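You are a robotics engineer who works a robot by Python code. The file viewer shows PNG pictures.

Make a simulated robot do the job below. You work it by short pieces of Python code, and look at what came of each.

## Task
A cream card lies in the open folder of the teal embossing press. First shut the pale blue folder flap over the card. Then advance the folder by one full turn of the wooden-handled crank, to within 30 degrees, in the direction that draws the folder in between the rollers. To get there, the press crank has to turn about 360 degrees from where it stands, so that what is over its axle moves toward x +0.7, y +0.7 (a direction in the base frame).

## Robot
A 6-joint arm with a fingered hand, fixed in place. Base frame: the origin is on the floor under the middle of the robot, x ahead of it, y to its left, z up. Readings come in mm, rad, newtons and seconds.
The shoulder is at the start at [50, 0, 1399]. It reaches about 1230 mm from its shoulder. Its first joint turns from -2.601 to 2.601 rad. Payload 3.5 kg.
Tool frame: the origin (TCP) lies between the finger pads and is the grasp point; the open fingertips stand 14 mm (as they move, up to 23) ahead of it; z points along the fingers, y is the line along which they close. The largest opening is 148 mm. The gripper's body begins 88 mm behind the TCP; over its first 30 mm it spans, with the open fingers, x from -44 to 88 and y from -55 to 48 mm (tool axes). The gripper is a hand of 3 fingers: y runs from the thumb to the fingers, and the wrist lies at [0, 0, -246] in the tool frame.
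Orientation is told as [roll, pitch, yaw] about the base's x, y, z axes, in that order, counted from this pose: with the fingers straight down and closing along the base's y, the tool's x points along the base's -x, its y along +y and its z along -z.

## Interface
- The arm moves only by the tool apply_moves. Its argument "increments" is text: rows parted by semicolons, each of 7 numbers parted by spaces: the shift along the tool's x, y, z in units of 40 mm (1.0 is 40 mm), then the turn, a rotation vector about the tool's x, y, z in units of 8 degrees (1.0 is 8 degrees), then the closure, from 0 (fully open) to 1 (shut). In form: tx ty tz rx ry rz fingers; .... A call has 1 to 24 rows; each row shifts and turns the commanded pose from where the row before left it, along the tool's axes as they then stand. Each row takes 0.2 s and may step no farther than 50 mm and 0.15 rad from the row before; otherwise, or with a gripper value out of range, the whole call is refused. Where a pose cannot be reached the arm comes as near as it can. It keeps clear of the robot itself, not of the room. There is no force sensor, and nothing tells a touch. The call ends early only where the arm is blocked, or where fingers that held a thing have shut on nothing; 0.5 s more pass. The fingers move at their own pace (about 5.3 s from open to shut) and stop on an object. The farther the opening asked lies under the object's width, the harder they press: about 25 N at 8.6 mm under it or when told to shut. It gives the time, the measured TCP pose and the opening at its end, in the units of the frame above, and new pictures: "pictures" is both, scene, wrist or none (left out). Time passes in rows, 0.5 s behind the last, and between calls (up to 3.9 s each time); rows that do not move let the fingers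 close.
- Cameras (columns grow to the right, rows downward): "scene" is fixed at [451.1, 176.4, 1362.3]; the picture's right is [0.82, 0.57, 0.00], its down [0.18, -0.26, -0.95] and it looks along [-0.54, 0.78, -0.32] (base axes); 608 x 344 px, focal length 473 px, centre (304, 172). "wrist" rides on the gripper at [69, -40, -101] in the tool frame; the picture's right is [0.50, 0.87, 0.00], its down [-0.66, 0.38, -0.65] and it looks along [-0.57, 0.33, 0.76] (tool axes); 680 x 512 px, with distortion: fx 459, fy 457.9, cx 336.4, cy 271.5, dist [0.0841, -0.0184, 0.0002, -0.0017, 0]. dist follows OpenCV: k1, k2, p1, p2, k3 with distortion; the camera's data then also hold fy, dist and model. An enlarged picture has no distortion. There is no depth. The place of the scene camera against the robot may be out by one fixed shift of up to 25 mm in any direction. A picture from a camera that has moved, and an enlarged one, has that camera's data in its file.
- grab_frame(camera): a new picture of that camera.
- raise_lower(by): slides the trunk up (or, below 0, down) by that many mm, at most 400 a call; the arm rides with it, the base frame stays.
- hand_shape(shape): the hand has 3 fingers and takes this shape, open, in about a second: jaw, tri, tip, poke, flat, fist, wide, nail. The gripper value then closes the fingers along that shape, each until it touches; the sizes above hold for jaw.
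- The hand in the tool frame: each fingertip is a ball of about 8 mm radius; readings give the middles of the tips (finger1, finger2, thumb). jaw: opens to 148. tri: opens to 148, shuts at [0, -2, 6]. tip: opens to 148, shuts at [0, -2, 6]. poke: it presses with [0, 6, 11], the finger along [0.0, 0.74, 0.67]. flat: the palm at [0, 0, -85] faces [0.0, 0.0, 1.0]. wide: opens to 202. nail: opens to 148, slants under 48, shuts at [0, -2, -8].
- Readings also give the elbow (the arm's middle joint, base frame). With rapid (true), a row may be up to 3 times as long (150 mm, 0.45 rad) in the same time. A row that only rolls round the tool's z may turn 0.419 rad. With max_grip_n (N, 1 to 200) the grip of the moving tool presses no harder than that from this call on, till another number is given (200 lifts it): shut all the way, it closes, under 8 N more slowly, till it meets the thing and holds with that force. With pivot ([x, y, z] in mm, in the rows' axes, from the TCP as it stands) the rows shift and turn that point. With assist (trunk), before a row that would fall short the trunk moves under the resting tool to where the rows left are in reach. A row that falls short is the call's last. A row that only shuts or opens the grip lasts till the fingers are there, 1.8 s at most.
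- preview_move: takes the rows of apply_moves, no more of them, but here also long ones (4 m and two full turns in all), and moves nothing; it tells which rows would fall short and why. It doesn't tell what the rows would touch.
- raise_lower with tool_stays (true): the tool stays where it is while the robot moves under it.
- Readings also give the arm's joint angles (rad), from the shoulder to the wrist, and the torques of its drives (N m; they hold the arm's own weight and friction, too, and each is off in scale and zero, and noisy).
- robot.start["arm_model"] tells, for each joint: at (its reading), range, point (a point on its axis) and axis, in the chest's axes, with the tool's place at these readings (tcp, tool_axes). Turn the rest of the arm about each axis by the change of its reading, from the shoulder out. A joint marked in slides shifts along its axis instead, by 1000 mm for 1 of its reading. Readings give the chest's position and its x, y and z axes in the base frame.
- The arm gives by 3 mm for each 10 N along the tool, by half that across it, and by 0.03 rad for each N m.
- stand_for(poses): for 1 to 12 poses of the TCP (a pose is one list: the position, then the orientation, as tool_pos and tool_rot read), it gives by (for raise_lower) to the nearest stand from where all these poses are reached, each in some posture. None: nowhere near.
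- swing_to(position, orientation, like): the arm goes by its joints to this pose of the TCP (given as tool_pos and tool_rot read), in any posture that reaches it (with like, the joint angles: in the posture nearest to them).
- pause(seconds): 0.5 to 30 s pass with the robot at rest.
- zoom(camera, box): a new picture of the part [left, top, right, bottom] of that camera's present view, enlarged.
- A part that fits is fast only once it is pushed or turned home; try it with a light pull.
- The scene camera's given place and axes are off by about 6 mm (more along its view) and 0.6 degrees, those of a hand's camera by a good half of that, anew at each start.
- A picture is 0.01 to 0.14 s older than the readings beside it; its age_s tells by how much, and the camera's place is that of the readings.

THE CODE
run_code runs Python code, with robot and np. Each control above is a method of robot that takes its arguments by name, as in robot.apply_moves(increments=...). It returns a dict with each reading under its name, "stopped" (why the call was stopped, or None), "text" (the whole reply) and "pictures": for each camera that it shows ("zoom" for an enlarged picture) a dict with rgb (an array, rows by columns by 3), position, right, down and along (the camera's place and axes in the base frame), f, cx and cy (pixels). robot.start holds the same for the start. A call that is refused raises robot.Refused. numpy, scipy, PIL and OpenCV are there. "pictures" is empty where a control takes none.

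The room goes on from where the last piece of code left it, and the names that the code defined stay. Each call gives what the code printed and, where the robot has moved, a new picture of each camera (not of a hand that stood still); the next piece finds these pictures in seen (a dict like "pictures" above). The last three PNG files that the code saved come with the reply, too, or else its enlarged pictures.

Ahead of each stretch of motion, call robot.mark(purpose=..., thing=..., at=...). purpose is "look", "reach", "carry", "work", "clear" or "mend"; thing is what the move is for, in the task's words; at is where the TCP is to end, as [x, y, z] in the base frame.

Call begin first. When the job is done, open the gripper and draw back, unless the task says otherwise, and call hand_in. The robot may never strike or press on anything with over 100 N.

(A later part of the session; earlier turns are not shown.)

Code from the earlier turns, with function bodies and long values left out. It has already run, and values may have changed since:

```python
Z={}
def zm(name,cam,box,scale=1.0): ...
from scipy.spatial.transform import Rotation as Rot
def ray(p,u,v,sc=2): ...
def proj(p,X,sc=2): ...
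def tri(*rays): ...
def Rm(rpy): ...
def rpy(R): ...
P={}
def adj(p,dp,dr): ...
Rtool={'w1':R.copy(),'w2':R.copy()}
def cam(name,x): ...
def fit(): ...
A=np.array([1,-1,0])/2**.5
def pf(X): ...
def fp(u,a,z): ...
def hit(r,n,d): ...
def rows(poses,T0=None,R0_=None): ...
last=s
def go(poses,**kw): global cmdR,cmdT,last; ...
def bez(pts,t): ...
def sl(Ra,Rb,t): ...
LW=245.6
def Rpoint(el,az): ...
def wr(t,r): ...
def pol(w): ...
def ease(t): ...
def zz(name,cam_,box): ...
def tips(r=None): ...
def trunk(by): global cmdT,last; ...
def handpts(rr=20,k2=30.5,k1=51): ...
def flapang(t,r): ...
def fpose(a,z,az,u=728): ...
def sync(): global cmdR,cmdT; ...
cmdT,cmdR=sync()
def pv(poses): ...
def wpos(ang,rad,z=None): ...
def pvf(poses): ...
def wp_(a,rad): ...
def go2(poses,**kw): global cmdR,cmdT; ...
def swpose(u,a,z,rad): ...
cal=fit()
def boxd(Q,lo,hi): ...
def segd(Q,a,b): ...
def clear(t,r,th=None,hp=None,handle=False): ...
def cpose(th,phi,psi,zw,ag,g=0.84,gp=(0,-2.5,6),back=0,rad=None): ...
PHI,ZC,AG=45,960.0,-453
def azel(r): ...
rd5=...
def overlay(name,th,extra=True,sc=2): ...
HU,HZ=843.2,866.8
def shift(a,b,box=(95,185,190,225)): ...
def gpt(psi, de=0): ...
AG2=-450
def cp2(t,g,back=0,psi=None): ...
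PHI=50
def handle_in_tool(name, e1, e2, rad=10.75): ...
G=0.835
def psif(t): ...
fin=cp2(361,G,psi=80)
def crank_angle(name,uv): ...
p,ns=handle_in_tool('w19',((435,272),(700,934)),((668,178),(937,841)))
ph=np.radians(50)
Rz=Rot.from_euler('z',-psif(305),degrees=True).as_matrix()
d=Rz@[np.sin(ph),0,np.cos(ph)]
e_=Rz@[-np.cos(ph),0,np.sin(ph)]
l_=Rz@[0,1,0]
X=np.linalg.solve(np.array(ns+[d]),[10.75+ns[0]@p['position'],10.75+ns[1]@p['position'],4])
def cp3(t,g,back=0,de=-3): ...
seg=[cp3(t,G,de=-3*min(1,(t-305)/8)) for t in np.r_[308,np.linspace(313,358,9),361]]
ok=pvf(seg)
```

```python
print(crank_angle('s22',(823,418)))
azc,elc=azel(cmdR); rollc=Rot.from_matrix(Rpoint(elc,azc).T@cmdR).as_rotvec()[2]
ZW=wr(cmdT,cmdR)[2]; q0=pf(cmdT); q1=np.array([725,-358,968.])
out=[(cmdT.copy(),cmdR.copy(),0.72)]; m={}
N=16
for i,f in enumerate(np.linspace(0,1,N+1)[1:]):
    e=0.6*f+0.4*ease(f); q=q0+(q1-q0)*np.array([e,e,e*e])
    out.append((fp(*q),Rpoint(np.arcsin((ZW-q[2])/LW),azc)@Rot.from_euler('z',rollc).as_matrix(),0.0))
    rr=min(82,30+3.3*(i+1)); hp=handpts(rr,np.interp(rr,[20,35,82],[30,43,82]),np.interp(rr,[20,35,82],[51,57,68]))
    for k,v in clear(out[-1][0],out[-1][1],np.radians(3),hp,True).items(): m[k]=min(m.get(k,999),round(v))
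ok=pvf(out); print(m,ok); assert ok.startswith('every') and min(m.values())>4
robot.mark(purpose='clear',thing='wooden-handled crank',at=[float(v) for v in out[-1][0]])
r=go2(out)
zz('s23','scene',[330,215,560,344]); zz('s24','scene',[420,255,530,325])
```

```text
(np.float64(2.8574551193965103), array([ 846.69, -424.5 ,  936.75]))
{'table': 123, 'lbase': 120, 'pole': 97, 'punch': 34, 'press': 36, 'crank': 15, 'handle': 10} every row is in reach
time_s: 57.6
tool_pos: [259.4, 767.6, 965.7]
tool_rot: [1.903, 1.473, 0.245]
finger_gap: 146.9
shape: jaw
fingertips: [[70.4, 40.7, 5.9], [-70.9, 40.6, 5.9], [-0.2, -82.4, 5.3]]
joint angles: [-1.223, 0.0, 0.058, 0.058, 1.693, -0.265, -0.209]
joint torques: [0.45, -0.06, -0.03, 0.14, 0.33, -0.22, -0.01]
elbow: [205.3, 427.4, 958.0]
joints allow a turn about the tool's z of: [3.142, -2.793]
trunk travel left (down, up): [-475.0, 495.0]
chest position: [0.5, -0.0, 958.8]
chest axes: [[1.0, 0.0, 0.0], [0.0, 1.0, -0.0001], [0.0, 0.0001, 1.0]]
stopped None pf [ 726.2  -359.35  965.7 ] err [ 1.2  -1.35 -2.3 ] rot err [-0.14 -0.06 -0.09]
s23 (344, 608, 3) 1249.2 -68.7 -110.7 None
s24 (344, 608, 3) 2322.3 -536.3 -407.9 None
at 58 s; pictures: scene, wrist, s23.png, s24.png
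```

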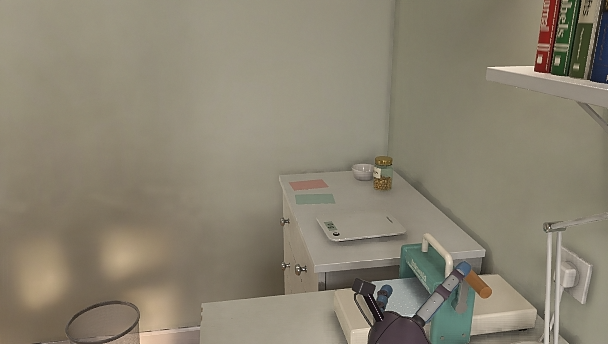

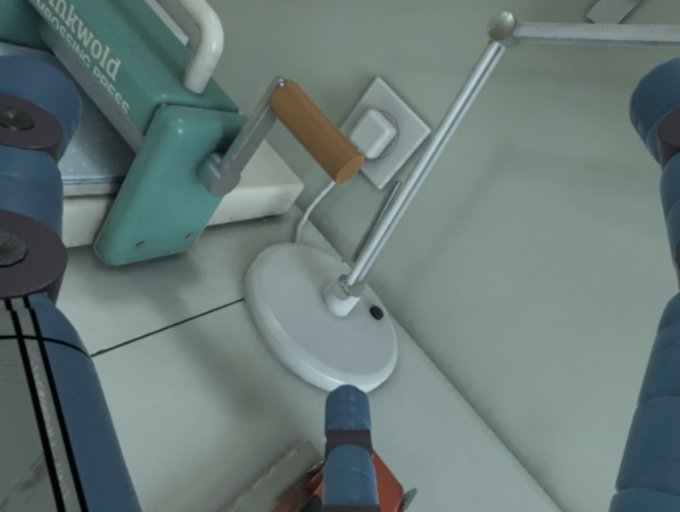

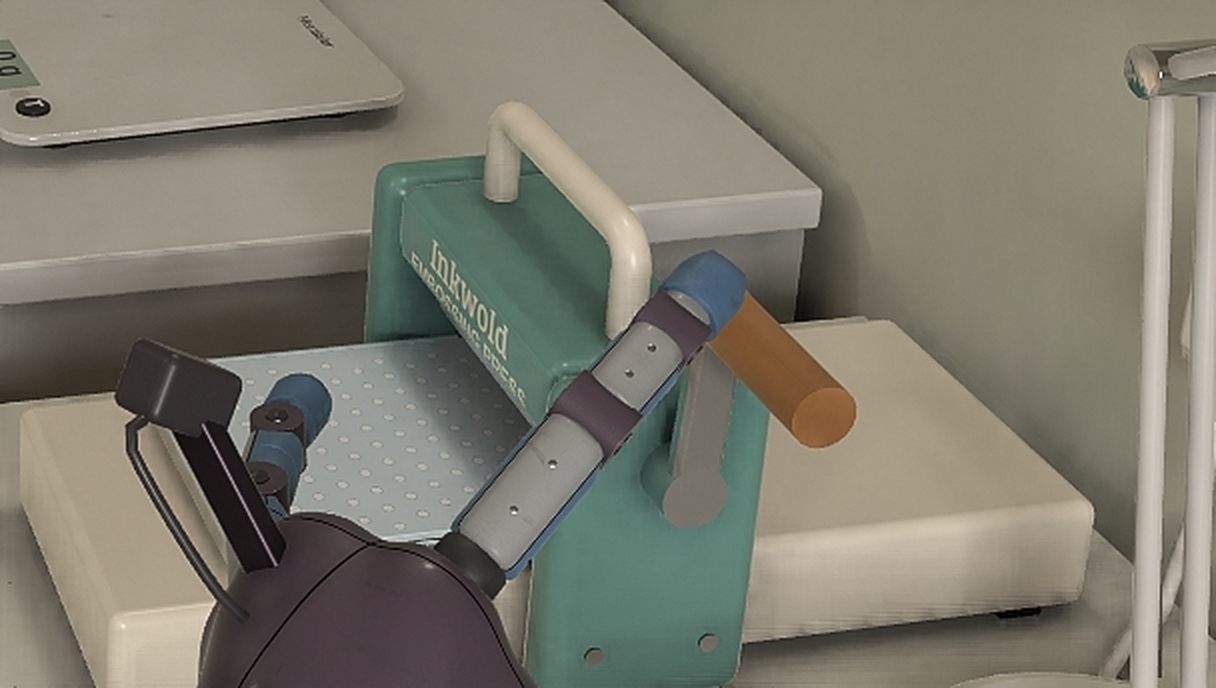

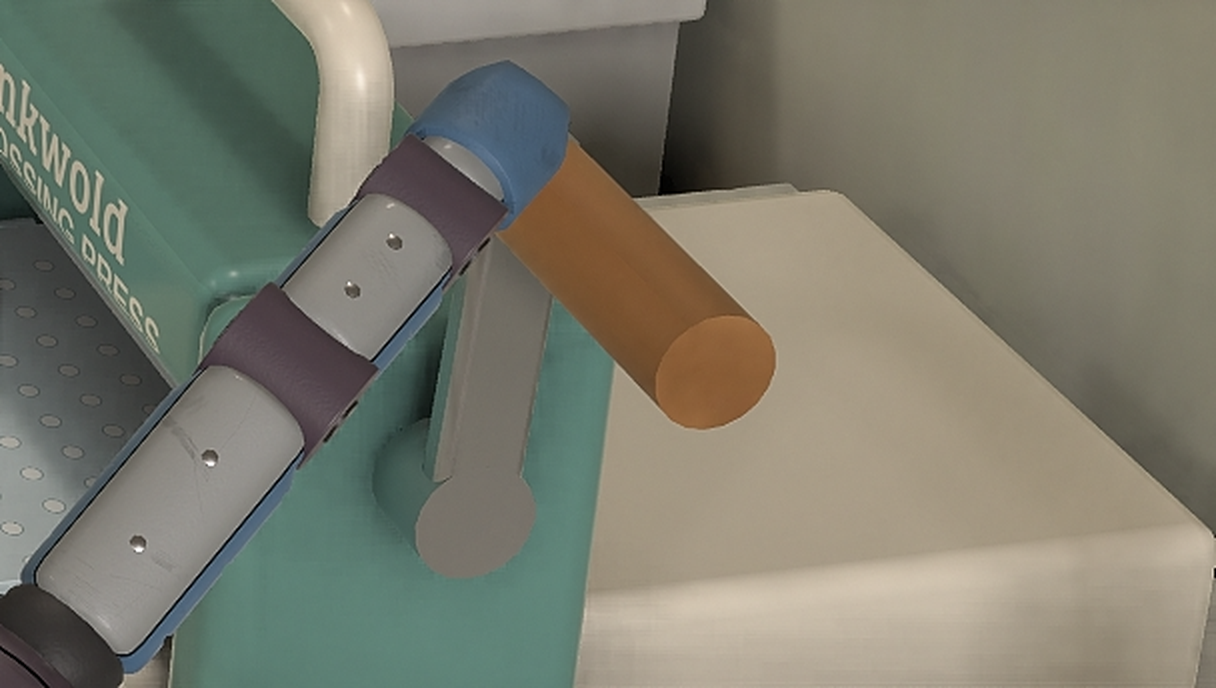

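```python
print('crank',360+crank_angle('s24',(715,372))[0]-crank_angle('s2',(692,374))[0])
print('folder travel',pf(hit(ray(cam('s22',cal),255,551),A,-536.5))-pf(hit(ray(cam('s12',cal),299,519),A,-536.5)))
Z['wE']=seen['wrist']; Rtool['wE']=Rm(last['tool_rot']); c=cam('wE',cal)
for k in('pbase3','lampfoot','hub'): print(k,proj(c,P[k],1))
print({k:round(v) for k,v in clear(cmdT,cmdR,np.radians(3),handpts(82,82,68),True).items()})
```

```text
crank 363.4323050290821
folder travel [45.64  0.    0.76]
pbase3 [306.33 436.45]
lampfoot [334.78 300.62]
hub [224.   180.58]
{'table': 131, 'lbase': 173, 'pole': 206, 'punch': 34, 'press': 159, 'crank': 164, 'handle': 119}
at 58 s; pictures: none, as the robot has not moved
```

Request:
hand_in()

```text
Handed in.
```

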